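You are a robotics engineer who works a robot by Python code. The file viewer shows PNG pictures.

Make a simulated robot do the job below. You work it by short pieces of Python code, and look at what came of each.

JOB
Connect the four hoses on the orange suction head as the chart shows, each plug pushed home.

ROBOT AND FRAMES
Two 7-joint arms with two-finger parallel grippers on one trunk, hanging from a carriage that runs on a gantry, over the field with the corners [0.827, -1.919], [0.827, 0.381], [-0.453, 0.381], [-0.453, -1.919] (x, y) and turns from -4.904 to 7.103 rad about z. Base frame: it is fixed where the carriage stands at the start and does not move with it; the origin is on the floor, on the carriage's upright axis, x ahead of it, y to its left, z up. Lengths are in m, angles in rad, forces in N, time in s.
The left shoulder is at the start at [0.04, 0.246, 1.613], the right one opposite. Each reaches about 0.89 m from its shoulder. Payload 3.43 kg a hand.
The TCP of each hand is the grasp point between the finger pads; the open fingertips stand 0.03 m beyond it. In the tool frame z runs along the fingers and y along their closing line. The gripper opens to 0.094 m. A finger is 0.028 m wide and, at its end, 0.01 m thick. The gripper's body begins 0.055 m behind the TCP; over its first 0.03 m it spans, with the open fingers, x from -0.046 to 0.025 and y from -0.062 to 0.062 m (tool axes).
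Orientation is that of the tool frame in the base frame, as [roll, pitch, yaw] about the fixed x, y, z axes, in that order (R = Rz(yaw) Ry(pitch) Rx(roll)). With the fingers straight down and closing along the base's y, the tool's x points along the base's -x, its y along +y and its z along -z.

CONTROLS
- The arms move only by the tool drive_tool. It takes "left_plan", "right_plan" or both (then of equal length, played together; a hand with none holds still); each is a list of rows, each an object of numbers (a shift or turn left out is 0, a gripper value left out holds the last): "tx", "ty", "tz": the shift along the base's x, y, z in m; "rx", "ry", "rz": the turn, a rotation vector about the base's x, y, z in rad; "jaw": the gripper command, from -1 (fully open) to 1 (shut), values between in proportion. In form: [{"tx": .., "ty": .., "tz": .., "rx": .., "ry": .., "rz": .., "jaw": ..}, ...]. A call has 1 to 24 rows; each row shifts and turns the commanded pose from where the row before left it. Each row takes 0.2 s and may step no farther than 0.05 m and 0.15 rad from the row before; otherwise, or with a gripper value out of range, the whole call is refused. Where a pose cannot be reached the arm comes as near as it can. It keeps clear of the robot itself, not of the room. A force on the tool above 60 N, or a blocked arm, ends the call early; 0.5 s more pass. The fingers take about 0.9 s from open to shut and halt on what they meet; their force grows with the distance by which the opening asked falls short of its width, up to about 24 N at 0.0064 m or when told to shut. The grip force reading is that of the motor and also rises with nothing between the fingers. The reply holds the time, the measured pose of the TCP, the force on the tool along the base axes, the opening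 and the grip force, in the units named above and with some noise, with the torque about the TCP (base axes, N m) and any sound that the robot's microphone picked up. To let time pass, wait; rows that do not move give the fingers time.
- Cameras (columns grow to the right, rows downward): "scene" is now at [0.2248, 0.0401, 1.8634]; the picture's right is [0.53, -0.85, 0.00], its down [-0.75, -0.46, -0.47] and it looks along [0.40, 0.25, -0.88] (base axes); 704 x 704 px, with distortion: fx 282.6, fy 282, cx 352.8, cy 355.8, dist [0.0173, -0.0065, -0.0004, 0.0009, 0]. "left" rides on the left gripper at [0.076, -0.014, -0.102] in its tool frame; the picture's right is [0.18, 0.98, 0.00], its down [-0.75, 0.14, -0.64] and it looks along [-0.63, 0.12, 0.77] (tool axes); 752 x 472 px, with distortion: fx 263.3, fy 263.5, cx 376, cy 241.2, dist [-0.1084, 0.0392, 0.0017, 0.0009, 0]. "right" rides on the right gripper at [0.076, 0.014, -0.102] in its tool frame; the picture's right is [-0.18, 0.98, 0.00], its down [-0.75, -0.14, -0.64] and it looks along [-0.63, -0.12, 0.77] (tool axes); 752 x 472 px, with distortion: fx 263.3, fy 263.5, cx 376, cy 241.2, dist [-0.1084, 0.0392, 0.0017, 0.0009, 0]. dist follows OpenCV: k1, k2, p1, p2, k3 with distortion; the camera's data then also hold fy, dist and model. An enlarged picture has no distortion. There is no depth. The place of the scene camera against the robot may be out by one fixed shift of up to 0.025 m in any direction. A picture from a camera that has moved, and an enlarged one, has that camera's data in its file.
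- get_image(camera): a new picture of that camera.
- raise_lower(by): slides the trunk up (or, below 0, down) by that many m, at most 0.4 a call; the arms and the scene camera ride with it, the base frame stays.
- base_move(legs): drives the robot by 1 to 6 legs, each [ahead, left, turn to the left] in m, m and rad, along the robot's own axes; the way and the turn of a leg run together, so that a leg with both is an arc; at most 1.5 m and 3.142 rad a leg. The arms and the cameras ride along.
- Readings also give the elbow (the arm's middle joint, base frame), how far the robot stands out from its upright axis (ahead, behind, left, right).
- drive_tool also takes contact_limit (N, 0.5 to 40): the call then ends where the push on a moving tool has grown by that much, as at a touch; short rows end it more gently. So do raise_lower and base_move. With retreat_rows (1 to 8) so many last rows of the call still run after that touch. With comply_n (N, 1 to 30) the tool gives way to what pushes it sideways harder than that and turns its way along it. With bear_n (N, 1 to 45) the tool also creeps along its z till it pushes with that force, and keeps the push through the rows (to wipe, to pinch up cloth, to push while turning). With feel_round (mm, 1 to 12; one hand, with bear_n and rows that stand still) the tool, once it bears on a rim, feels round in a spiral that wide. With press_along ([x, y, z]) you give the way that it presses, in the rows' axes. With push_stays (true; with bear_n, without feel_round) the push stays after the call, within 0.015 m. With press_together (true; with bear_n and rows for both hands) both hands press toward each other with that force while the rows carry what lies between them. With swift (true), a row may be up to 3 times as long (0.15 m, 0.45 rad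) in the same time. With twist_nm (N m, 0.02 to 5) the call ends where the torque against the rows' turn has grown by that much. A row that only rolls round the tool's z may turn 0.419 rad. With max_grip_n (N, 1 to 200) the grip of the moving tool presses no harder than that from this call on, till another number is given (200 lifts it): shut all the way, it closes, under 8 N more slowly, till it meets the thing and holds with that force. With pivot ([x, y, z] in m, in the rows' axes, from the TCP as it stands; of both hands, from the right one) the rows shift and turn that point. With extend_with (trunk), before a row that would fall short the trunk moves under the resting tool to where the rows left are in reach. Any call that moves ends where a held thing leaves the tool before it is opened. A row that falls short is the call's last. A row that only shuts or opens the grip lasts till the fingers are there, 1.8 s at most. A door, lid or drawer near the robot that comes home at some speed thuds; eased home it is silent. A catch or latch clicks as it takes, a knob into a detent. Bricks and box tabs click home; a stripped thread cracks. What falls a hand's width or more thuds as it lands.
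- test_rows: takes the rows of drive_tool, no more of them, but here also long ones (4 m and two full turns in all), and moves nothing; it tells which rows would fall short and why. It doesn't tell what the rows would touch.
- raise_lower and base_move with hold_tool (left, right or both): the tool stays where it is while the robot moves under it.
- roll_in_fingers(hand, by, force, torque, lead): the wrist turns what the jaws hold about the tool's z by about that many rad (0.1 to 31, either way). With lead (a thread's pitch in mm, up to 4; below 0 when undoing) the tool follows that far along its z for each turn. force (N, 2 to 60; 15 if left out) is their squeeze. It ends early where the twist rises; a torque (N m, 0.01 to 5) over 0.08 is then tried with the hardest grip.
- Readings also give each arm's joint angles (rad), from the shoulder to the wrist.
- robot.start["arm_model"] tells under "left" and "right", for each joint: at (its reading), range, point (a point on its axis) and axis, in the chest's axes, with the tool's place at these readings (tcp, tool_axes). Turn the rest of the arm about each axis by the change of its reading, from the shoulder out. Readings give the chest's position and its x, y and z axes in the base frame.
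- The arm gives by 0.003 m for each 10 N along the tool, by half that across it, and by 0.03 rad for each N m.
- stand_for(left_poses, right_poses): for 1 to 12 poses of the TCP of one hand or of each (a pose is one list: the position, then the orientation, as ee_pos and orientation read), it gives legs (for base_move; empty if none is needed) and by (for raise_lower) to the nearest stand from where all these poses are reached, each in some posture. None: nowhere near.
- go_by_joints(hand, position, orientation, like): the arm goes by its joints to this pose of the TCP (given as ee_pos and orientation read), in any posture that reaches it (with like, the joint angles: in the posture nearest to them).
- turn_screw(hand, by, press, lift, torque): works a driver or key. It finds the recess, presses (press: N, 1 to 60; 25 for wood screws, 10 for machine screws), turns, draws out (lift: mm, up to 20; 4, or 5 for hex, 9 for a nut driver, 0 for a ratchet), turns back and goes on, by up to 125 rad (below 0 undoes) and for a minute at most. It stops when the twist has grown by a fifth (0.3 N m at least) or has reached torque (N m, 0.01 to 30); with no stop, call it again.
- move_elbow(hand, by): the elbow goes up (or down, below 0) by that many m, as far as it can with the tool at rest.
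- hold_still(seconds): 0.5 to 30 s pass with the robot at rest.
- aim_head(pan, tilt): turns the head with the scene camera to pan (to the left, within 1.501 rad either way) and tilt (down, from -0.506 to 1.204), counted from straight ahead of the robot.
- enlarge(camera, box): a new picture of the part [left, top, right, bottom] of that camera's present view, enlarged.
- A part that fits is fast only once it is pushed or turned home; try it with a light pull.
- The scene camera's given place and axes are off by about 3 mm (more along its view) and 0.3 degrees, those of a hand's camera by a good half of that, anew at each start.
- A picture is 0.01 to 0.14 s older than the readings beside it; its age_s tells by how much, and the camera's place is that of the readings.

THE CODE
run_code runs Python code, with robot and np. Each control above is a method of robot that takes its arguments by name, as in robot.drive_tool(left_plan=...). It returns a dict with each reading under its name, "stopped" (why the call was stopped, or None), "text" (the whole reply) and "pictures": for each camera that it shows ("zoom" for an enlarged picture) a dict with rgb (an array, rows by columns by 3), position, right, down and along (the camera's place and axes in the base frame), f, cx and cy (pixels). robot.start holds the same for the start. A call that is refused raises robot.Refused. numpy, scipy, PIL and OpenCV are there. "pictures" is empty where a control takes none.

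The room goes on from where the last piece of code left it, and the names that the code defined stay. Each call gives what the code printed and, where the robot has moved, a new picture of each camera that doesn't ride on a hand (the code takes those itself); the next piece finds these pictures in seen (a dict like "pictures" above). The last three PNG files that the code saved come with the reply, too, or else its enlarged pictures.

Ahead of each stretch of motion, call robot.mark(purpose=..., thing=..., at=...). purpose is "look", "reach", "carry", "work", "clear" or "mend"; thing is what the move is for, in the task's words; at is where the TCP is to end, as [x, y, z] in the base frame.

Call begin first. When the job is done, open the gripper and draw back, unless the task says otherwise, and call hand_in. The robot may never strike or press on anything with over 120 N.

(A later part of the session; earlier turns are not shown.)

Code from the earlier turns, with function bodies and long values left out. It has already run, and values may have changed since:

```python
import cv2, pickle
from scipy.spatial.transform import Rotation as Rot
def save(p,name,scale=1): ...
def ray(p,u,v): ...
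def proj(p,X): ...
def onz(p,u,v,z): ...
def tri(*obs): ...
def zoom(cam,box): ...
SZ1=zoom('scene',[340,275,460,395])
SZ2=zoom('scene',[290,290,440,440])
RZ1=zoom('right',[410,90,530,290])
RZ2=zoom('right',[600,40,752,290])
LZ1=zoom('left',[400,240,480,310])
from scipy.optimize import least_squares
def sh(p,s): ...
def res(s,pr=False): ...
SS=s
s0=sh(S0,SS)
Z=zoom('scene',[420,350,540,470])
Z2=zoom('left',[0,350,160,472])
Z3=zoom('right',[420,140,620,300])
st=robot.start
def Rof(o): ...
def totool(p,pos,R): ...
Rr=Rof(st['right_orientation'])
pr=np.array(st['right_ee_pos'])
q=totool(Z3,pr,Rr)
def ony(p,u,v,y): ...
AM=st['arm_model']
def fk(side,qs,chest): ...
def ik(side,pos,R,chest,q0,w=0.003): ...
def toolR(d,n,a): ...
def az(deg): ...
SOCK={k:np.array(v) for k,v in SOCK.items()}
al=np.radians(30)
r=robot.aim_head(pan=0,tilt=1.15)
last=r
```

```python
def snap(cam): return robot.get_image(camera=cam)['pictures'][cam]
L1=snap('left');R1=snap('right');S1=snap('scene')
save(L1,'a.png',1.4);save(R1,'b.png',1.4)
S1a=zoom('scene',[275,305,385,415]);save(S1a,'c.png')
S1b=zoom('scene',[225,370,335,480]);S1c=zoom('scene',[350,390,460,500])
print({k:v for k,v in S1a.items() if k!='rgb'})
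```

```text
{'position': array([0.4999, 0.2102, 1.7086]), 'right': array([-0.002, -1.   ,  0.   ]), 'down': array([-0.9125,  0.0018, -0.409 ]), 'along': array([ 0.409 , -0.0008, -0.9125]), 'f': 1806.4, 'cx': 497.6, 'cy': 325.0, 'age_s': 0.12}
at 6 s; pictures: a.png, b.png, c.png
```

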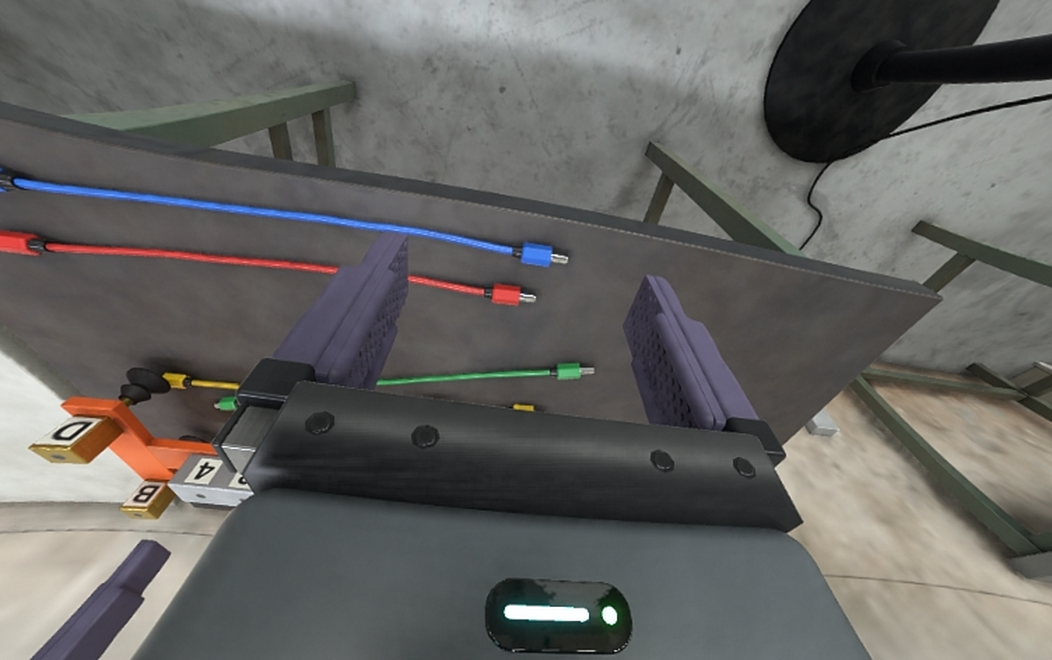

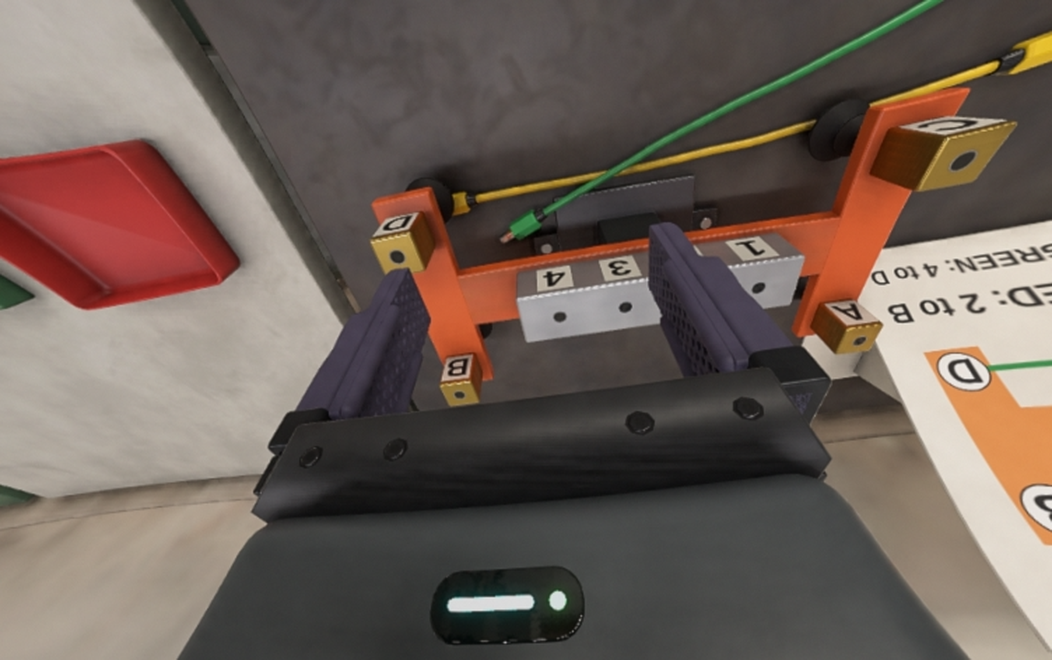

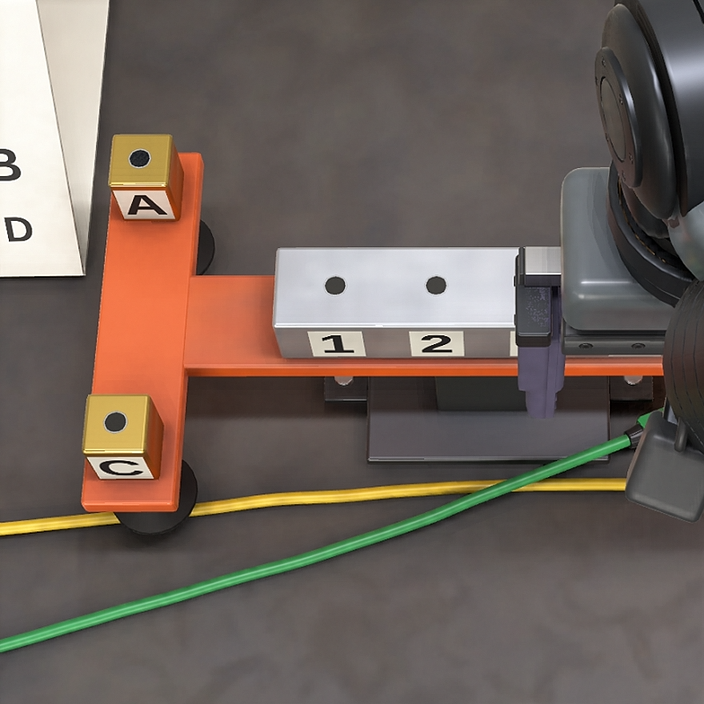

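```python
from scipy import ndimage as ndi
def blob(p,uv,rad,thr=None):
    g=p['rgb'].astype(float).mean(2);u,v=uv
    x0,y0=int(max(u-rad,0)),int(max(v-rad,0));sub=g[y0:int(v+rad),x0:int(u+rad)]
    c=g[int(v)-1:int(v)+2,int(u)-1:int(u)+2].mean()
    t=thr or (c+0.4*(np.percentile(sub,70)-c))
    lab,n=ndi.label(sub<t);l=lab[int(v)-y0,int(u)-x0]
    if l==0: return None
    ys,xs=np.nonzero(ndi.binary_fill_holes(lab==l));return xs.mean()+x0,ys.mean()+y0,len(xs)
def zat(cam,uv,half):
    W,H=(704,704) if cam=='scene' else (752,472)
    hw=half*W/H
    u=np.clip(uv[0],hw,W-hw);v=np.clip(uv[1],half,H-half)
    return zoom(cam,[u-hw,v-half,u+hw,v+half])
OB=[]  # (name,cam,pic,u,v)
tiles=[]
def addhole(name,cam,full,uv,half=40,rad=35):
    z=zat(cam,uv,half);o,d=ray(full,*uv);g=proj(z,o+d)[0]
    b=blob(z,g,rad)
    print(name,cam,np.round(g,1),b)
    if b:
        OB.append((name,cam,z,b[0],b[1]))
        t=cv2.getRectSubPix(z['rgb'],(161,161),(b[0],b[1])).copy();cv2.drawMarker(t,(80,80),(255,0,0),0,12);tiles.append(t)
for k,uv in dict(A=(860,340),B=(459,395),C=(962,161),D=(397,256),p1=(759,287),p3=(625,307),p4=(559,317)).items():
    addhole(k,'right',R1,np.array(uv)/1.4,rad=50 if k=='C' else 32)
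for k,uv in dict(p4=(201,495),D=(58,458),B=(137,512)).items():
    addhole(k,'left',L1,np.array(uv)/1.4,rad=30)
for k,uv in dict(A=(140,158),C=(115,421),p1=(335,285),p2=(436,285)).items():
    b=blob(S1a,uv,18);OB.append((k,'scene',S1a,b[0],b[1]));print(k,b)
for k,uv in dict(A=(190,102),B=(625,306),C=(90,233),D=(541,458),p1=(262,224),p2=(323,254),p3=(385,284),p4=(448,315)).items():
    b=blob(SZ1,uv,14);OB.append((k,'scene',SZ1,b[0],b[1]));print(k,b)
OB+=[('D','right',RZ1,369.5,393),('A','right',RZ1,727,449),('C','right',RZ2,524,363)]
while len(tiles)%5: tiles.append(np.zeros_like(tiles[0]))
save(np.vstack([np.hstack(tiles[i:i+5]) for i in range(0,len(tiles),5)]),'a.png')
L1a=zoom('left',[330,160,450,290]);save(L1a,'b.png');save(np.hstack([S1b['rgb'],S1c['rgb']]),'c.png')
```

```text
A right [383.8 242.1] (np.float64(384.1422697368421), np.float64(247.3108552631579), 1216)
B right [385.2 231.7] (np.float64(388.5470527404343), np.float64(233.62047569803516), 967)
C right [402.7 234. ] (np.float64(407.3606951871658), np.float64(235.04598930481285), 3740)
D right [392.2 249. ] (np.float64(394.474213836478), np.float64(254.15765199161427), 2385)
p1 right [368.6 242.4] (np.float64(368.06407447973714), np.float64(247.17196056955095), 1826)
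p3 right [369.4 241.3] (np.float64(373.13791238507304), np.float64(243.20551649540292), 1849)
p4 right [374.9 240.4] (np.float64(379.7167694896242), np.float64(241.25855300056085), 1783)
p4 left [368.5 242.7] None
D left [237.4 233.8] (np.float64(238.19135802469137), np.float64(232.20216049382717), 648)
B left [357.2 243.8] (np.float64(354.0524308865586), np.float64(248.42612011439468), 1049)
A (np.float64(139.1178861788618), np.float64(158.04471544715446), 246)
C (np.float64(115.00974025974025), np.float64(421.58116883116884), 308)
p1 (np.float64(334.77272727272725), np.float64(285.18531468531467), 286)
p2 (np.float64(435.75174825174827), np.float64(284.96153846153845), 286)
A (np.float64(189.38297872340425), np.float64(101.34042553191489), 94)
B (np.float64(624.1779661016949), np.float64(305.9237288135593), 118)
C (np.float64(90.0754716981132), np.float64(232.49056603773585), 106)
D (np.float64(539.4084507042254), np.float64(457.9154929577465), 142)
p1 (np.float64(261.9107142857143), np.float64(224.1875), 112)
p2 (np.float64(322.8782608695652), np.float64(253.8), 115)
p3 (np.float64(384.77685950413223), np.float64(283.8512396694215), 121)
p4 (np.float64(448.2295081967213), np.float64(314.74590163934425), 122)
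at 6 s; pictures: a.png, b.png, c.png
```

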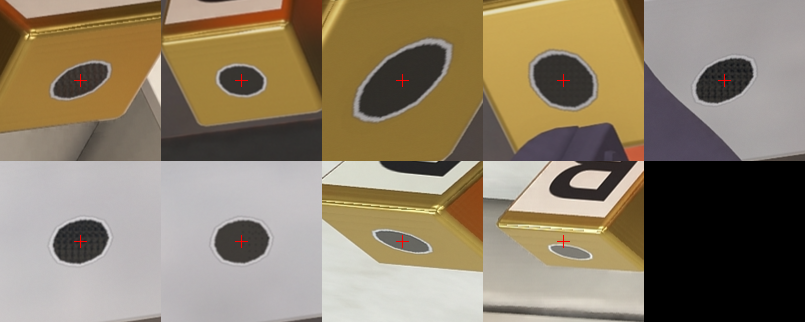

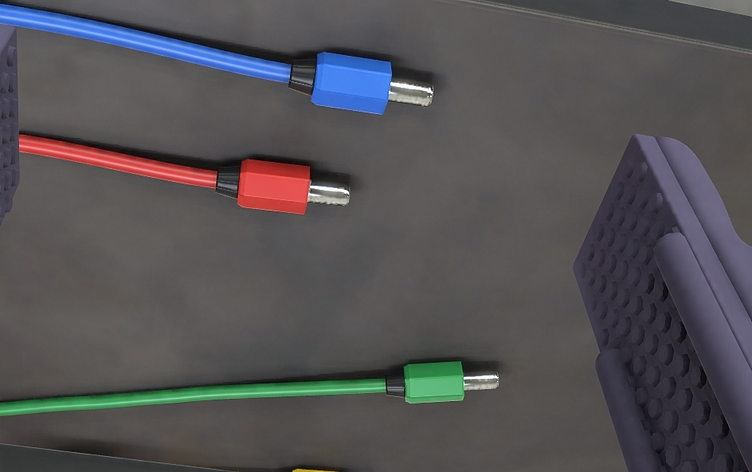

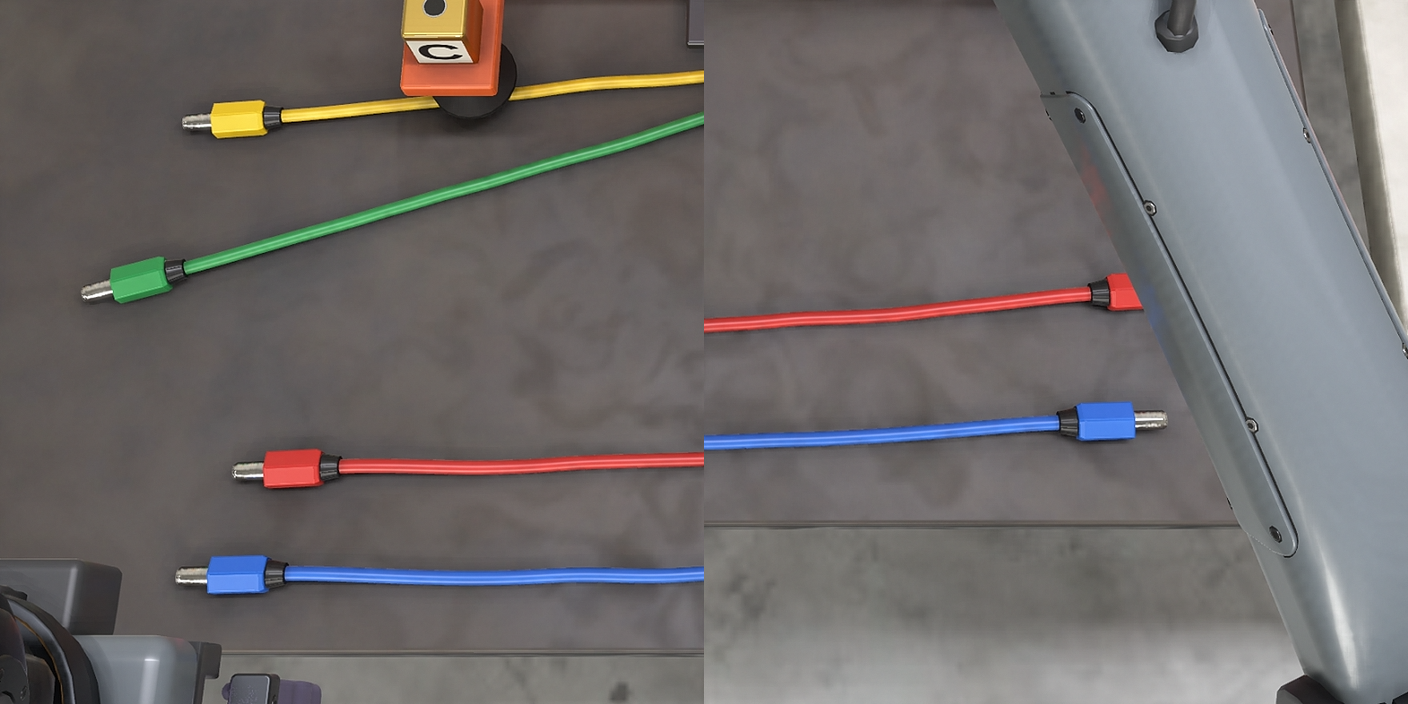

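```python
OB=[(n,c,p,u+(7 if (n=='B' and c=='left') else 0),v+(11 if (n=='B' and c=='left') else 0)) for n,c,p,u,v in OB]
# plug tips (stem end centre) and boot ends
OB+=[('bLt','left',L1a,433,94),('bLb','left',L1a,290,74),('rLt','left',L1a,349,194),('rLb','left',L1a,217,179),('gLt','left',L1a,498,380),('gLb','left',L1a,386,386),
('bLt','scene',S1b,176,576),('bLb','scene',S1b,286,574),('rLt','scene',S1b,233,471),('rLb','scene',S1b,340,466),('gLt','scene',S1b,81,294),('gLb','scene',S1b,185,267),('yLt','scene',S1b,183,123),('yLb','scene',S1b,281,116),
('bRt','scene',S1c,463,419),('bRb','scene',S1c,355,423),('rRb','scene',S1c,387,294),
('bLt','scene',SZ2,53,318),('bLb','scene',SZ2,100,343),('bRt','scene',SZ2,561,594),('bRb','scene',SZ2,505,565),('rLt','scene',SZ2,100,289),('rLb','scene',SZ2,148,314),('rRt','scene',SZ2,614,545),('rRb','scene',SZ2,558,519),
('gLt','scene',SZ2,80,183),('gLb','scene',SZ2,130,194),('yLt','scene',SZ2,164,135),('yLb','scene',SZ2,209,155),
('bRt','right',RZ1,291,96),('bRb','right',RZ1,357,82),('rRt','right',RZ1,272,172),('rRb','right',RZ1,331,159),('rLt','left',LZ1,390,284),('rLb','left',LZ1,266,270),('bLb','left',LZ1,355,194)]
CAL={c:np.zeros(6) for c in('scene','left','right')};CAL['S']=SS.copy()
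def cor(p,cam,cal=None):
    cal=cal or CAL
    q=dict(p);M=np.stack([p['right'],p['down'],p['along']],1)
    U,_,Vt=np.linalg.svd(M);M=U@Vt
    q['position']=np.array(p['position'])+M@cal[cam][:3]+(cal['S'] if cam=='scene' else 0)
    M=M@Rot.from_rotvec(cal[cam][3:]).as_matrix()
    q['right'],q['down'],q['along']=M.T
    return q
def bundle(pr=True):
    global CAL,PT
    names=sorted({o[0] for o in OB})
    X0=[]
    for n in names:
        oo=[(cor(p,c),u,v) for m,c,p,u,v in OB if m==n]
        X0.append(tri(*oo)[0])
    def un(x):
        return dict(scene=x[0:6],left=x[6:12],right=x[12:18],S=x[18:21]),x[21:].reshape(-1,3)
    def f(x,det=False):
        cal,X=un(x);out=[];cache={}
        for n,c,p,u,v in OB:
            if id(p) not in cache: cache[id(p)]=cor(p,c,cal)
            q=cache[id(p)];Y=X[names.index(n)]-q['position']
            dep=Y@q['along'];e=np.array([Y@q['right']-(u-q['cx'])/q['f']*dep,Y@q['down']-(v-q['cy'])/q['f']*dep])
            sig=np.hypot(0.0005,0.001*dep)*(1 if n in SOCK else 1.5)
            out+=list(e/sig)
            if det and np.abs(e).max()>0.0008: print('  res',n,c,np.round(e*1000,1))
        zs=np.array([X[names.index(k)][2] for k in SOCK]);out+=list((zs-zs.mean())/0.0003)
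        zs=np.array([X[i][2] for i,k in enumerate(names) if k[1:] in('Lt','Lb','Rt','Rb')]);out+=list((zs-zs.mean())/0.001)
        out+=list(cal['scene']/([0.003,0.003,0.005]+[0.005]*3))+list(cal['left']/([0.0017,0.0017,0.003]+[0.003]*3))+list(cal['right']/([0.0017,0.0017,0.003]+[0.003]*3))+list(cal['S']/0.015)
        return np.array(out)
    x0=np.r_[CAL['scene'],CAL['left'],CAL['right'],CAL['S'],np.ravel(X0)]
    r=least_squares(f,x0,x_scale=0.001,loss='soft_l1');CAL,X=un(r.x);PT=dict(zip(names,X))
    if pr:
        f(r.x,True);print(CAL)
        for k in names: print(k,PT[k])
bundle()
```

```text
res rLt scene [0.9 0.2]
  res gLt scene [-0.2 -0.9]
{'scene': array([-0.0004,  0.0001,  0.0011,  0.0011, -0.0011,  0.0025]), 'left': array([-0.0001, -0.0007, -0.0013,  0.0017,  0.0027,  0.0004]), 'right': array([ 0.0004,  0.0008,  0.0006, -0.0046,  0.0002,  0.0014]), 'S': array([-0.    , -0.0037, -0.0174])}
A [0.9109 0.3716 0.9657]
B [0.9106 0.0526 0.9657]
C [0.7811 0.3716 0.9657]
D [0.7807 0.053  0.9658]
bLb [0.5597 0.4374 0.8607]
bLt [0.5584 0.4849 0.8606]
bRb [0.5677 0.063  0.8608]
bRt [0.569  0.0159 0.8607]
gLb [0.6933 0.5002 0.8607]
gLt [0.6808 0.5456 0.8608]
p1 [0.8458 0.2795 0.9657]
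p2 [0.8456 0.2346 0.9657]
p3 [0.8457 0.1898 0.9657]
p4 [0.8456 0.1449 0.9657]
rLb [0.6041 0.4187 0.8607]
rLt [0.602  0.4658 0.8608]
rRb [0.622  0.0447 0.8609]
rRt [ 0.6245 -0.0013  0.8608]
yLb [0.7656 0.464  0.8607]
yLt [0.7624 0.5106 0.8607]
at 6 s; pictures: none, as the robot has not moved
```

```python
from scipy.spatial.transform import Slerp
from scipy.interpolate import PchipInterpolator, CubicSpline
def pose(side,r=None):
    r=r or last
    return np.array(r[side+'_ee_pos']),Rof(r[side+'_orientation'])
def jawof(w): return float(np.clip(1-2*w/0.094,-1,1))
def rows_from(P,Rs,J=None):
    rows=[]
    for i in range(1,len(P)):
        d=P[i]-P[i-1];rv=Rot.from_matrix(Rs[i]@Rs[i-1].T).as_rotvec()
        row=dict(tx=float(d[0]),ty=float(d[1]),tz=float(d[2]),rx=float(rv[0]),ry=float(rv[1]),rz=float(rv[2]))
        if J is not None and J[i] is not None: row['jaw']=float(J[i])
        rows.append(row)
    return rows
def ease(n,k=0.5):
    t=np.linspace(0,1,n+1);return (1-k)*t+k*(3*t**2-2*t**3)
def path(side,wps,n,w=None,ts=None,start=None,wfrom=0.0):
    p0,R0=start or pose(side)
    Ps=np.array([p0]+[a for a,b in wps]);Rs=[R0]+[b for a,b in wps]
    if ts is None:
        d=[max(np.linalg.norm(Ps[i+1]-Ps[i])/0.05,Rot.from_matrix(Rs[i+1]@Rs[i].T).magnitude()/0.15,1e-3) for i in range(len(wps))]
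        ts=np.r_[0,np.cumsum(d)]/np.sum(d)
    t=np.clip(ease(n,0.4),0,1)
    P=PchipInterpolator(ts,Ps)(t) if len(wps)>1 else Ps[0]+t[:,None]*(Ps[1]-Ps[0])
    ts=np.array(ts,float);ts[-1]=1
    R=Slerp(ts,Rot.from_matrix(Rs))(t).as_matrix()
    J=None if w is None else [jawof(w) if ti>=wfrom else None for ti in t]
    return rows_from(P,R,J)
def maxstep(rows): return max(np.linalg.norm([r['tx'],r['ty'],r['tz']]) for r in rows),max(np.linalg.norm([r['rx'],r['ry'],r['rz']]) for r in rows)
def show(r):
    print('t',r['time'],'stopped',r['stopped'])
    for s in('left','right'):
        print(s,np.array(r[s+'_ee_pos']),np.array(r[s+'_orientation']),'F',r[s+'_ft_force'],'T',r[s+'_ft_torque'],'w',r[s+'_width'],r[s+'_grip_force'])
    known=('time','left_','right_','trunk travel','robot x','stands out','chest','head pan')
    for l in r['text'].split('\n'):
        if not l.startswith(known): print('  >',l)
def drive(**k):
    global last
    last=robot.drive_tool(**k);show(last);return last
AL=np.radians(20)
def grasp(tip,boot,ztab,a=AL,clear=0.001,gap=0.002):
    d=np.array(tip)-np.array(boot);d[2]=0;d/=np.linalg.norm(d)
    mid=(np.array(tip)+np.array(boot))/2
    face=mid+d*(0.0235-0.014)
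    R=toolR(d,[0,0,1],a)
    c=face+d*(-gap-0.028*np.cos(a));c[2]=ztab+clear
    return c-R@np.array([-0.014,0,0.03]),R
ZT=0.853
gl=grasp(PT['rLt'],PT['rLb'],ZT);gr=grasp(PT['rRt'],PT['rRb'],ZT);print(gl[0],gr[0])
up=np.array([0,0,1.])
pl=path('left',[(gl[0]+0.05*up,gl[1])],15,w=0.04)
Rm=Slerp([0,1],Rot.from_matrix([pose('right')[1],gr[1]]))(0.55).as_matrix()
pr_=path('right',[(np.array([0.665,0.06,1.04]),Rm),(gr[0]+0.05*up,gr[1])],15,w=0.04,ts=[0,0.55,1])
print(maxstep(pl),maxstep(pr_))
t=robot.test_rows(left_plan=pl,right_plan=pr_);print(t['text'])
```

```text
[0.6037 0.4263 0.887 ] [0.6224 0.0376 0.887 ]
(np.float64(0.011556881228938621), np.float64(0.12453837328842603)) (np.float64(0.019230548119206214), np.float64(0.13256248197273868))
left hand would fall short: row 1, 2, 3, 4, 5, 6, 7, 8, 9, 10, 11, 12, 13, 14, 15 (row 1: the arm would meet the robot's body; short by 0.006 m and 0.07 rad; another posture of the arm reaches the last pose; with extend_with the robot looks for a place from which the rows are in reach)
right hand would fall short: row 2, 3, 4, 5, 6, 7, 8, 9, 10, 11, 12, 13, 14, 15 (row 2: the arm would meet the robot's body; short by 0.008 m and 0.052 rad; another posture of the arm reaches the last pose; with extend_with the robot looks for a place from which the rows are in reach)
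at 6 s; pictures: scene
```

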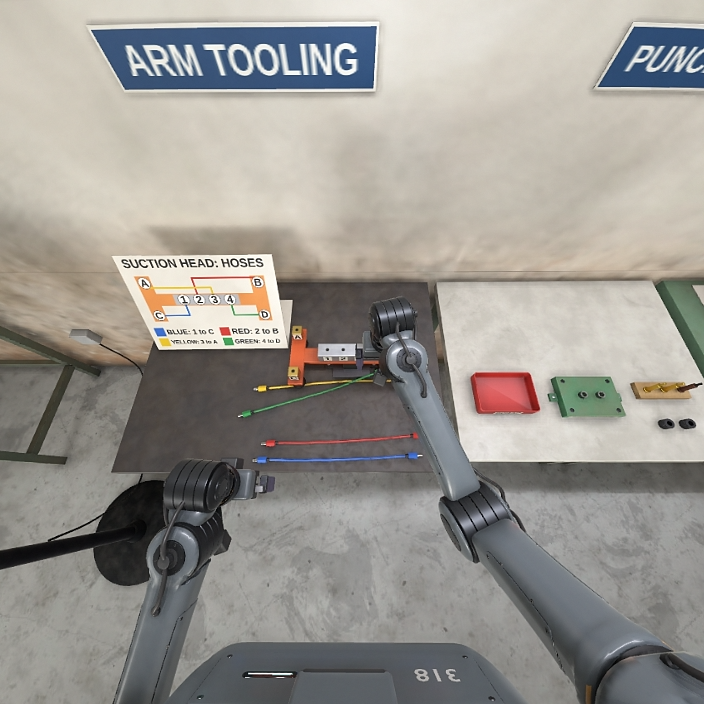

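```python
def simq(side,rows,q0=None,chest=None,start=None):
    p,R=start or pose(side);q=np.array(last[side+'_joint angles']) if q0 is None else q0
    chest=np.array(last['chest position']) if chest is None else chest;out=[]
    for r in rows:
        p=p+[r['tx'],r['ty'],r['tz']];R=Rot.from_rotvec([r['rx'],r['ry'],r['rz']]).as_matrix()@R
        q,e1,e2=ik(side,p,R,chest,q);out.append(np.r_[q,e1,e2])
    return np.array(out)
print(np.round(simq('left',pl)[::2],2));print(np.round(simq('right',pr_)[::2],2))
for side,g in(('left',gl),('right',gr)):
    p0,R0=pose(side)
    rows=path(side,[(g[0]+0.05*up,R0)],6)+path(side,[(g[0]+0.05*up,g[1])],15,start=(g[0]+0.05*up,R0))
    print(robot.test_rows(**{side+'_plan':rows})['text'])
    print(np.round(simq(side,rows)[5::3],2))
print(robot.stand_for(left_poses=[list(gl[0])+list(Rot.from_matrix(gl[1]).as_euler('xyz'))],right_poses=[list(gr[0])+list(Rot.from_matrix(gr[1]).as_euler('xyz'))]))
```

```text
[[-0.57  0.13 -0.14  2.4   0.07 -1.83  0.04  0.    0.  ]
 [-0.51  0.14 -0.16  2.34  0.02 -1.86 -0.06  0.    0.  ]
 [-0.44  0.16 -0.19  2.25 -0.05 -1.88 -0.18  0.    0.  ]
 [-0.37  0.18 -0.22  2.16 -0.13 -1.88 -0.3   0.    0.  ]
 [-0.29  0.21 -0.27  2.07 -0.22 -1.88 -0.42  0.    0.  ]
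 [-0.23  0.24 -0.31  1.99 -0.3  -1.86 -0.52  0.    0.  ]
 [-0.17  0.26 -0.36  1.91 -0.38 -1.84 -0.61  0.    0.  ]
 [-0.12  0.28 -0.4   1.86 -0.43 -1.81 -0.67  0.    0.  ]]
[[ 0.31 -0.07 -0.39  1.64  0.12 -1.97  0.21  0.    0.  ]
 [ 0.23 -0.05 -0.36  1.73  0.   -2.01  0.1   0.    0.01]
 [ 0.15  0.02 -0.38  1.81 -0.   -2.01 -0.12  0.01  0.03]
 [ 0.09  0.1  -0.42  1.88 -0.   -2.01 -0.34  0.01  0.04]
 [ 0.05  0.17 -0.47  1.92 -0.   -2.01 -0.54  0.01  0.03]
 [ 0.02  0.22 -0.52  1.91 -0.04 -1.99 -0.7   0.    0.  ]
 [-0.    0.27 -0.56  1.86 -0.12 -1.89 -0.78  0.    0.  ]
 [-0.    0.31 -0.62  1.8  -0.18 -1.81 -0.83  0.    0.  ]]
every row is in reach
[[-0.29  0.04 -0.13  1.94  0.09 -1.65  0.05  0.    0.  ]
 [-0.26  0.08 -0.16  1.92 -0.   -1.7  -0.07  0.    0.  ]
 [-0.22  0.13 -0.21  1.89 -0.13 -1.75 -0.22  0.    0.  ]
 [-0.18  0.19 -0.27  1.87 -0.26 -1.79 -0.39  0.    0.  ]
 [-0.15  0.23 -0.34  1.86 -0.38 -1.81 -0.54  0.    0.  ]
 [-0.12  0.27 -0.38  1.85 -0.48 -1.81 -0.65  0.    0.  ]]
every row is in reach
[[-0.2   0.07 -0.27  1.88  0.15 -1.66  0.13  0.    0.  ]
 [-0.17  0.1  -0.3   1.85  0.05 -1.71  0.    0.    0.  ]
 [-0.12  0.14 -0.34  1.82 -0.09 -1.77 -0.17  0.    0.  ]
 [-0.08  0.18 -0.4   1.8  -0.23 -1.8  -0.36  0.    0.  ]
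 [-0.05  0.22 -0.46  1.79 -0.37 -1.82 -0.53  0.    0.  ]
 [-0.03  0.25 -0.5   1.78 -0.47 -1.82 -0.66  0.    0.  ]]
{'stopped': None, 'text': 'legs: []\nby: 0.0', 'legs': [], 'by': 0.0, 'pictures': {}}
at 6 s; pictures: scene
```

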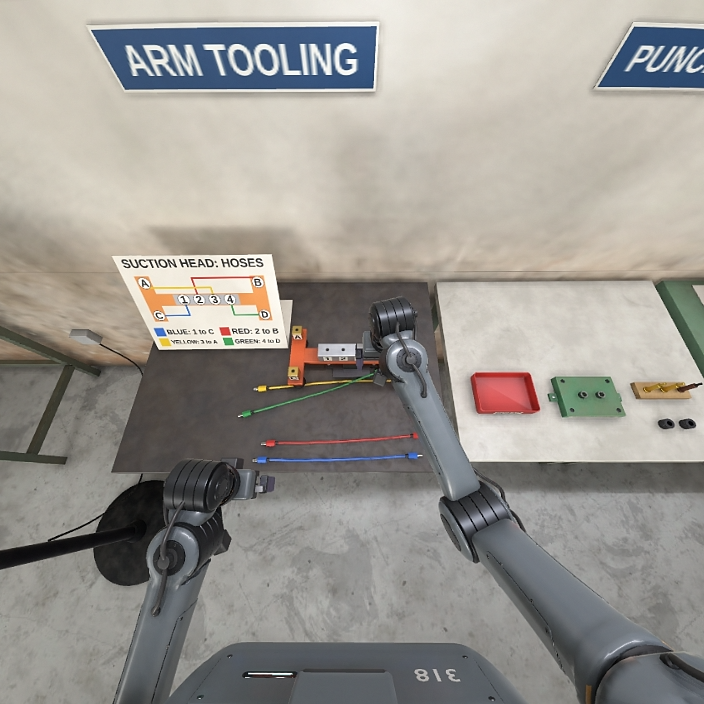

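```python
def sm(t,a,b):
    x=np.clip((t-a)/(b-a),0,1);return 0.5*x+0.5*(3*x**2-2*x**3)
def path2(side,pts,Rend,n,pt=(0,1),rt=(0,1),w=None,start=None,wfrom=0):
    p0,R0=start or pose(side)
    Ps=np.array([p0]+list(pts));d=np.r_[0,np.cumsum(np.linalg.norm(np.diff(Ps,axis=0),axis=1)+1e-9)];d/=d[-1]
    t=np.linspace(0,1,n+1)
    P=PchipInterpolator(d,Ps)(sm(t,*pt))
    R=Slerp([0,1],Rot.from_matrix([R0,Rend]))(sm(t,*rt)).as_matrix()
    J=None if w is None else [jawof(w) if ti>=wfrom else None for ti in t]
    return rows_from(P,R,J)
for n,lag in[(18,0.2),(20,0.3),(22,0.4),(24,0.45)]:
    pl=path2('left',[gl[0]+0.05*up],gl[1],n,pt=(0,0.7),rt=(lag,1),w=0.04)
    pr_=path2('right',[np.array([0.69,0.09,1.03]),gr[0]+0.05*up],gr[1],n,pt=(0,0.7),rt=(lag,1),w=0.04)
    t=robot.test_rows(left_plan=pl,right_plan=pr_)['text'];print(n,lag,maxstep(pl),maxstep(pr_),t)
    if t.startswith('every') and max(maxstep(pl)[1],maxstep(pr_)[1])<0.15: break
else: raise SystemExit
robot.mark(purpose='reach',thing='red hose plugs',at=list(gl[0]))
drive(left_plan=pl,right_plan=pr_)
L2=snap('left');R2=snap('right');save(L2,'a.png',1.4);save(R2,'b.png',1.4)
```

```text
18 0.2 (np.float64(0.014315333623079563), np.float64(0.13496165539265725)) (np.float64(0.02138268922933254), np.float64(0.14365734462072619)) left hand would fall short: row 9, 10, 11, 12, 13, 14, 15, 16, 17, 18 (row 9: the arm would meet the robot's body; short by 0.012 m and 0.105 rad; another posture of the arm reaches the last pose; with extend_with the robot looks for a place from which the rows are in reach)
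right hand would fall short: row 6, 7, 8, 9, 10, 11, 12, 13, 14, 15, 16, 17, 18 (row 6: the arm would meet the robot's body; short by 0.009 m and 0.035 rad; another posture of the arm reaches the last pose; with extend_with the robot looks for a place from which the rows are in reach)
20 0.3 (np.float64(0.012855181156799903), np.float64(0.13852901296476344)) (np.float64(0.019235966957161184), np.float64(0.14745454994271517)) right hand would fall short: row 9, 10, 11, 12, 13, 14, 15, 16, 17, 18, 19, 20 (row 9: the arm would meet the robot's body; short by 0.008 m and 0.052 rad; another posture of the arm reaches the last pose; with extend_with the robot looks for a place from which the rows are in reach)
22 0.4 (np.float64(0.011719778167855105), np.float64(0.14733720313389825)) (np.float64(0.017469712595089216), np.float64(0.15683025896859254)) every row is in reach
24 0.45 (np.float64(0.010748018322601338), np.float64(0.1473372031338985)) (np.float64(0.016025531751255602), np.float64(0.15683025896859287)) every row is in reach
Traceback (most recent call last):
  File "code15", line 17, in <module>
    else: raise SystemExit
          ^^^^^^^^^^^^^^^^
SystemExit
at 6 s; pictures: scene
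```

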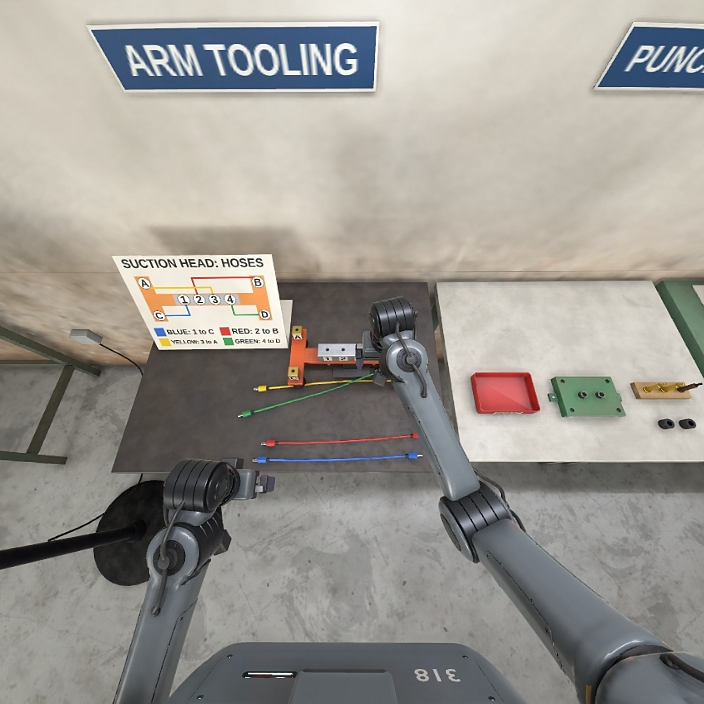

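```python
n,lag=24,0.4
pl=path2('left',[gl[0]+0.05*up],gl[1],n,pt=(0,0.7),rt=(lag,1),w=0.04)
pr_=path2('right',[np.array([0.69,0.09,1.03]),gr[0]+0.05*up],gr[1],n,pt=(0,0.7),rt=(lag,1),w=0.04)
t=robot.test_rows(left_plan=pl,right_plan=pr_)['text'];print(maxstep(pr_),t);assert t.startswith('every')
robot.mark(purpose='reach',thing='red hose plugs',at=list(gl[0]))
drive(left_plan=pl,right_plan=pr_)
L2=snap('left');R2=snap('right');save(L2,'a.png',1.4);save(R2,'b.png',1.4)
```

```text
(np.float64(0.016025531751255602), np.float64(0.14365734462072646)) every row is in reach
t 7.3 stopped stopped in row 4 (right hand): the arm was blocked (arm near the robot's body); the commanded pose is now the measured one
left [0.5046 0.4344 1.0289] [-3.14   0.001  3.14 ] F [0.4, 0.3, 0.8] T [0.04, 0.01, 0.01] w 0.0397 0.1
right [0.755  0.1288 1.0601] [-3.14   0.007  3.137] F [-0.7, 0.2, 0.0] T [-0.02, -0.07, -0.02] w 0.0398 0.1
  > left joints allow a turn about the tool's z of: [0.0, -3.142]
  > right joints allow a turn about the tool's z of: [3.142, 0.0]
  > stops so far: 1
  > stopped in row 4 (right hand): the arm was blocked (arm near the robot's body); the commanded pose is now the measured one
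at 7 s; pictures: scene, a.png, b.png
```

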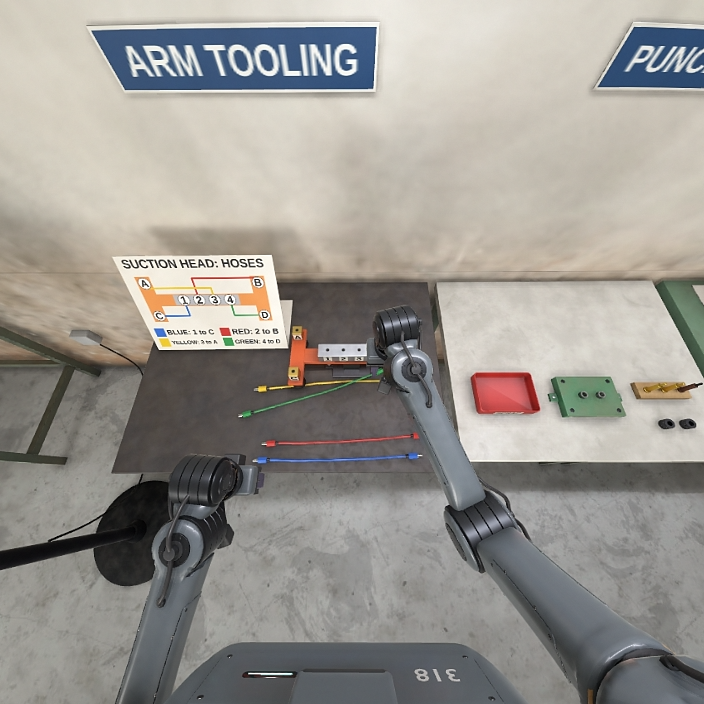

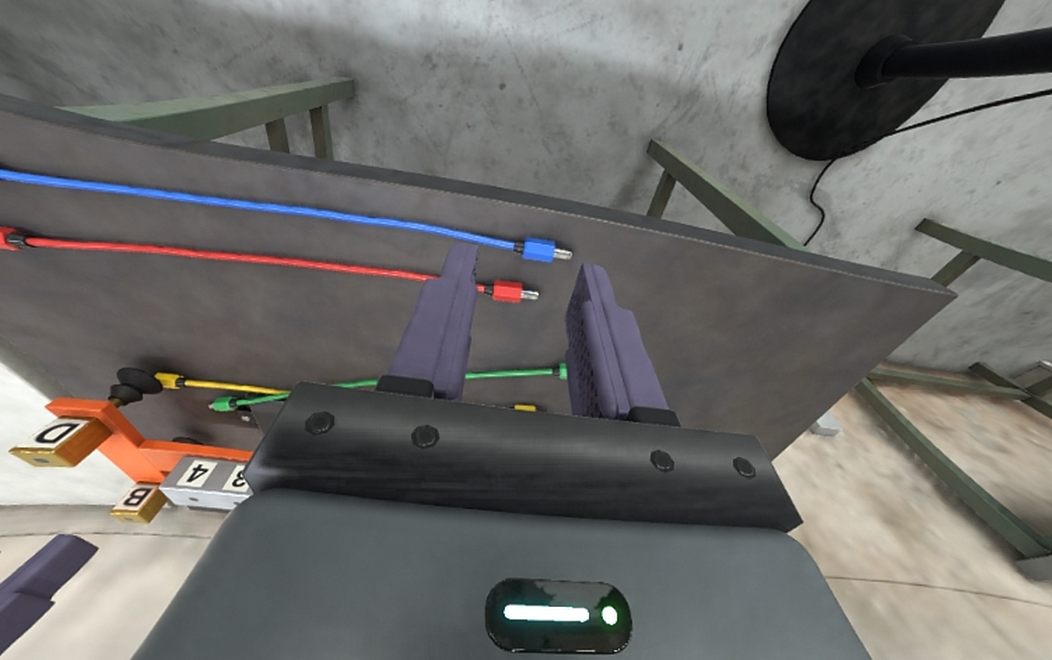

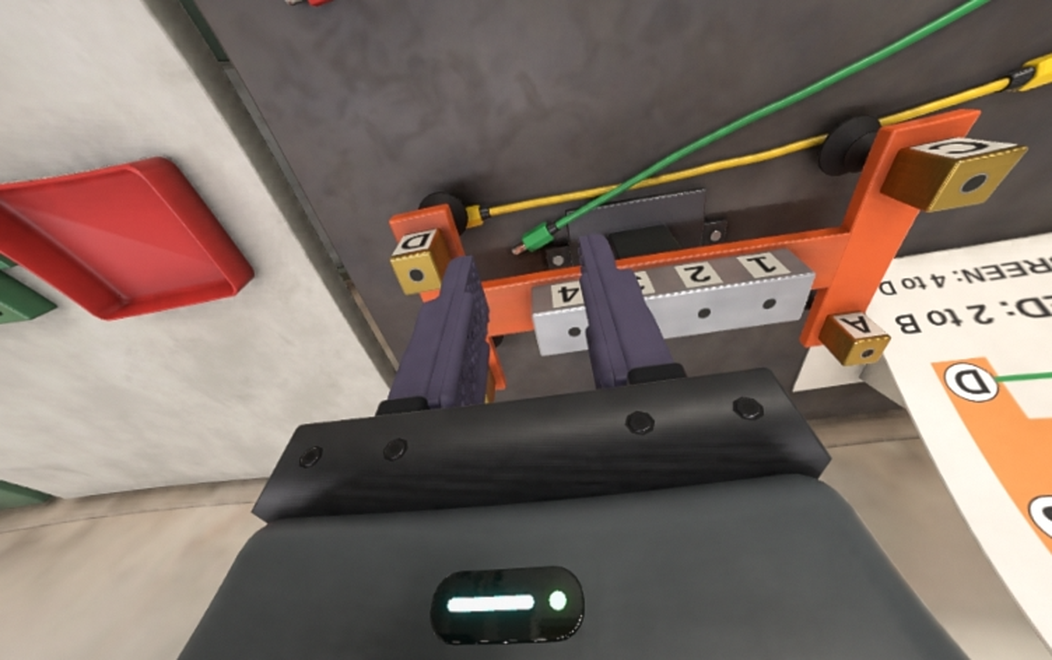

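```python
print(last['left_joint angles'],last['right_joint angles'])
def pitchblend(side,pts,Rend,n,pt,rt,bump,w=None,bt=(0.0,0.3,0.6,1.0),start=None):
    p0,R0=start or pose(side)
    Ps=np.array([p0]+list(pts));d=np.r_[0,np.cumsum(np.linalg.norm(np.diff(Ps,axis=0),axis=1)+1e-9)];d/=d[-1]
    t=np.linspace(0,1,n+1)
    P=PchipInterpolator(d,Ps)(sm(t,*pt))
    R=Slerp([0,1],Rot.from_matrix([R0,Rend]))(sm(t,*rt)).as_matrix()
    b=bump*(sm(t,bt[0],bt[1])-sm(t,bt[2],bt[3]))
    R=[Rot.from_rotvec([0,-bi,0]).as_matrix()@Ri for bi,Ri in zip(b,R)]
    return rows_from(P,R,None if w is None else [jawof(w)]*(n+1))
pl=pitchblend('left',[gl[0]+0.05*up],gl[1],20,(0,0.7),(0.2,1),0.12)
pr_=pitchblend('right',[np.array([0.705,0.105,0.99]),gr[0]+0.05*up],gr[1],20,(0,0.75),(0.2,1),0.2)
print(maxstep(pl),maxstep(pr_))
print(np.round(simq('left',pl)[:,4:7].T,2));print(np.round(simq('right',pr_)[:,4:7].T,2))
print(robot.test_rows(left_plan=pl,right_plan=pr_)['text'])
```

```text
[-0.578, 0.117, -0.134, 2.396, 0.096, -1.81, 0.084] [0.288, -0.058, -0.41, 1.656, 0.154, -1.943, 0.269]
(np.float64(0.012042309983188693), np.float64(0.12352266762559391)) (np.float64(0.016660449816334615), np.float64(0.13317886709207624))
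[[ 0.09  0.09  0.09  0.09  0.07  0.05  0.02 -0.02 -0.06 -0.1  -0.14 -0.18
  -0.23 -0.27 -0.31 -0.35 -0.39 -0.42 -0.45 -0.47]
 [-1.79 -1.75 -1.71 -1.67 -1.65 -1.64 -1.64 -1.65 -1.66 -1.67 -1.67 -1.68
  -1.69 -1.71 -1.73 -1.76 -1.78 -1.79 -1.81 -1.81]
 [ 0.09  0.09  0.09  0.1   0.07  0.04  0.01 -0.04 -0.08 -0.12 -0.17 -0.22
  -0.27 -0.33 -0.39 -0.45 -0.51 -0.57 -0.61 -0.65]]
[[ 0.16  0.16  0.16  0.17  0.15  0.12  0.09  0.05  0.   -0.04 -0.09 -0.14
  -0.19 -0.24 -0.29 -0.33 -0.38 -0.41 -0.44 -0.47]
 [-1.91 -1.86 -1.8  -1.74 -1.7  -1.66 -1.66 -1.65 -1.65 -1.65 -1.65 -1.65
  -1.66 -1.68 -1.71 -1.74 -1.77 -1.79 -1.81 -1.82]
 [ 0.27  0.29  0.3   0.31  0.29  0.26  0.21  0.16  0.1   0.04 -0.02 -0.08
  -0.15 -0.23 -0.31 -0.39 -0.48 -0.55 -0.61 -0.66]]
every row is in reach
at 7 s; pictures: scene
```

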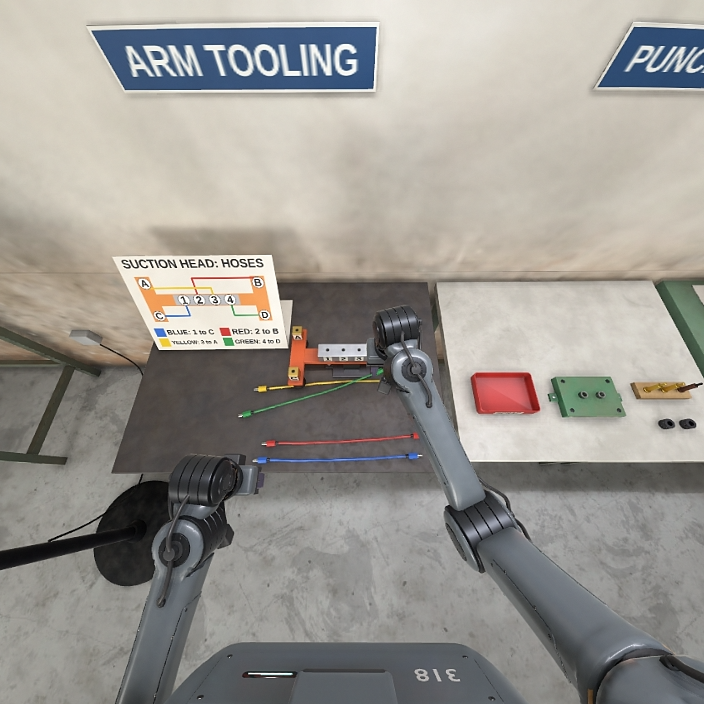

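```python
robot.mark(purpose='reach',thing='red hose plugs',at=list(gl[0]))
drive(left_plan=pl,right_plan=pr_)
print(last['left_joint angles'],last['right_joint angles'])
L2=snap('left');R2=snap('right');save(L2,'a.png',1.4);save(R2,'b.png',1.4)
```

```text
t 11.8 stopped None
left [0.6048 0.429  0.9364] [ 3.14  -0.349  1.619] F [0.9, -0.5, 0.7] T [-0.02, 0.01, 0.0] w 0.0397 0.0
right [0.6235 0.0369 0.9373] [-3.141 -0.352 -1.515] F [0.0, -0.3, 0.0] T [0.0, -0.02, 0.0] w 0.0398 0.0
  > left joints allow a turn about the tool's z of: [2.793, -0.349]
  > right joints allow a turn about the tool's z of: [0.349, -2.793]
  > stops so far: 1
[-0.126, 0.276, -0.382, 1.852, -0.471, -1.808, -0.649] [-0.024, 0.248, -0.508, 1.782, -0.471, -1.82, -0.648]
at 12 s; pictures: scene, a.png, b.png
```

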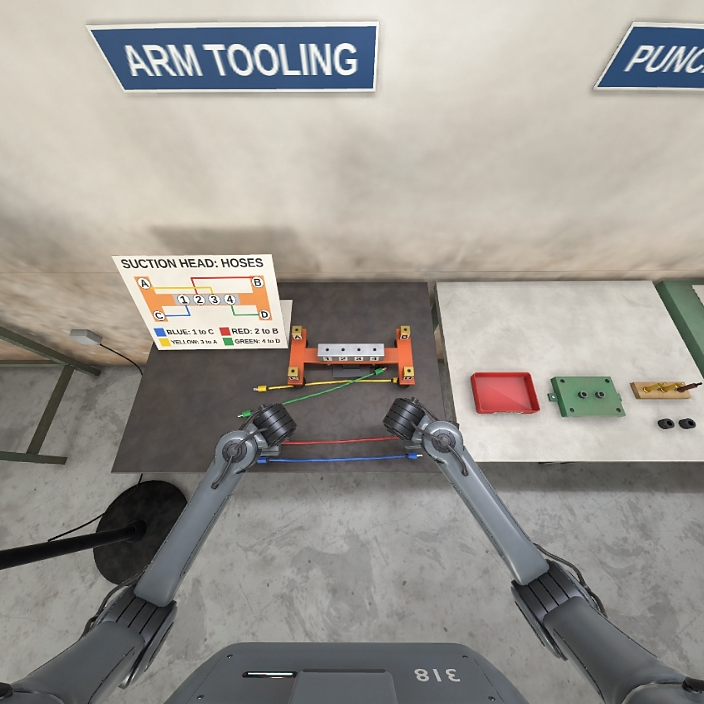

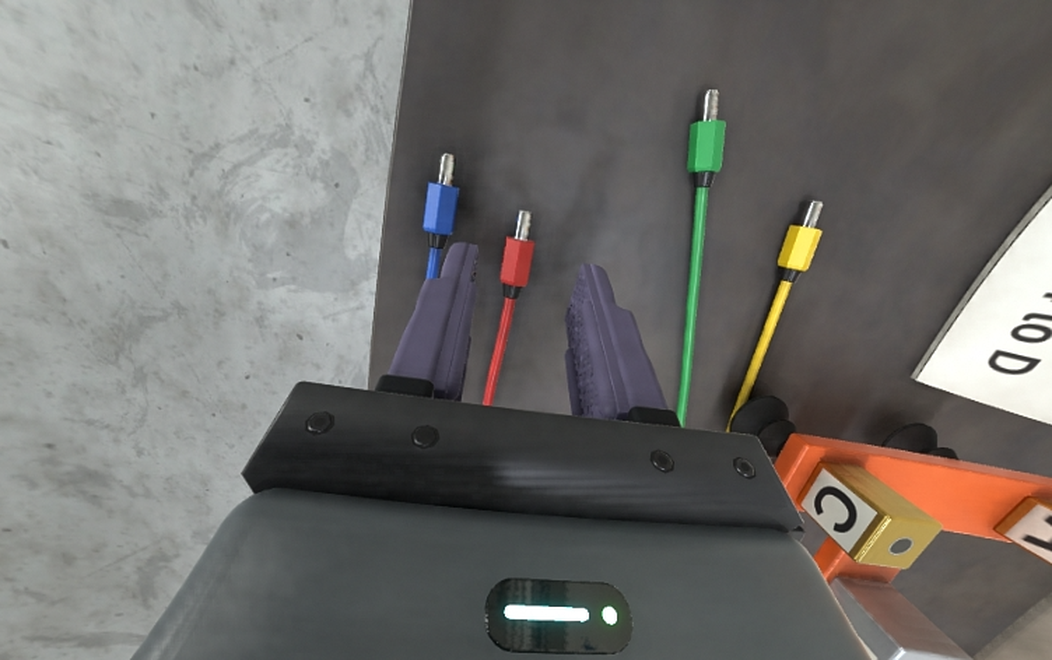

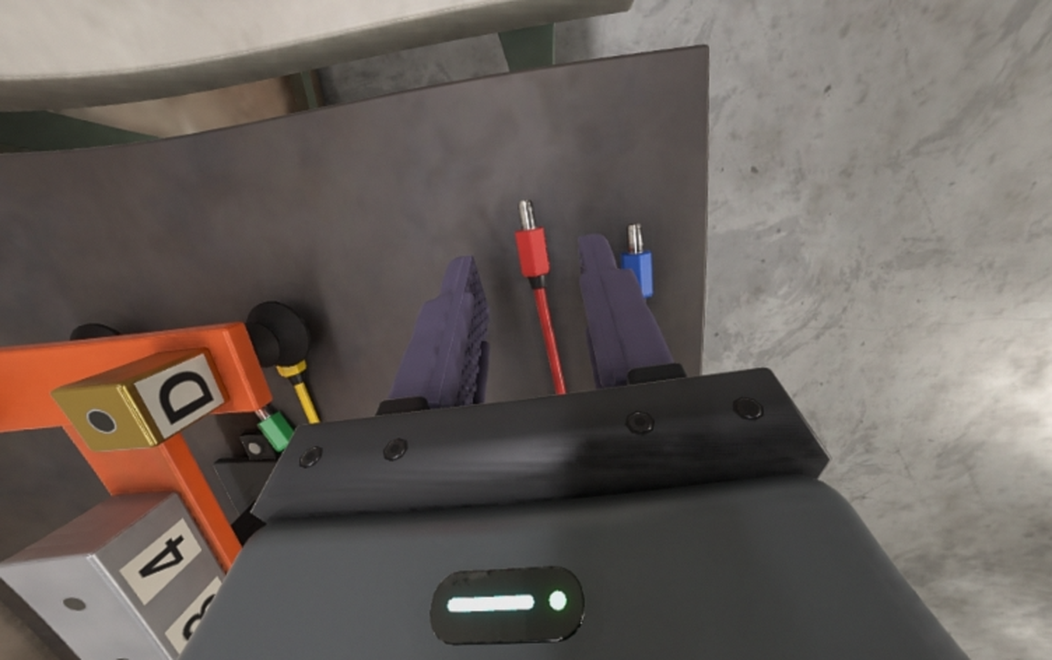

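```python
tiles=[]
addhole('C','left',L2,np.array((900,545))/1.4,rad=50);addhole('D','right',R2,np.array((99,421))/1.4,rad=60);addhole('p4','right',R2,np.array((73,604))/1.4,rad=50)
S2a=zoom('scene',[290,305,420,435])
for k in SOCK:
    g=proj(cor(S2a,'scene'),PT[k])[0];b=blob(S2a,g,14);OB.append((k,'scene',S2a,b[0],b[1]))
L2a=zoom('left',[280,95,470,225]);R2a=zoom('right',[320,125,500,235]);L2b=zoom('left',[440,50,620,215])
save(L2a,'a.png',1.5);save(R2a,'b.png',1.5);save(L2b,'c.png',1.5)
for z,c,ks in((L2a,'left',['bLt','bLb','rLt','rLb']),(R2a,'right',['rRt','rRb','bRt']),(L2b,'left',['gLt','gLb','yLt','yLb'])):
    print({k:np.round(1.5*proj(cor(z,c),PT[k])[0]) for k in ks})
```

```text
C left [395.3 241.1] (np.float64(400.55573770491804), np.float64(247.7617486338798), 3660)
D right [350.7 241.6] (np.float64(360.37397034596376), np.float64(244.804118616145), 6070)
p4 right [306.9 234.5] (np.float64(312.5469483568075), np.float64(237.447965571205), 2556)
{'bLt': array([278.,  68.]), 'bLb': array([237., 435.]), 'rLt': array([571., 298.]), 'rLb': array([515., 624.])}
{'rRt': array([308., 153.]), 'rRb': array([374., 531.]), 'bRt': array([791., 247.])}
{'gLt': array([478.,  57.]), 'gLb': array([442., 359.]), 'yLt': array([788., 390.]), 'yLb': array([691., 631.])}
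at 12 s; pictures: a.png, b.png, c.png
```

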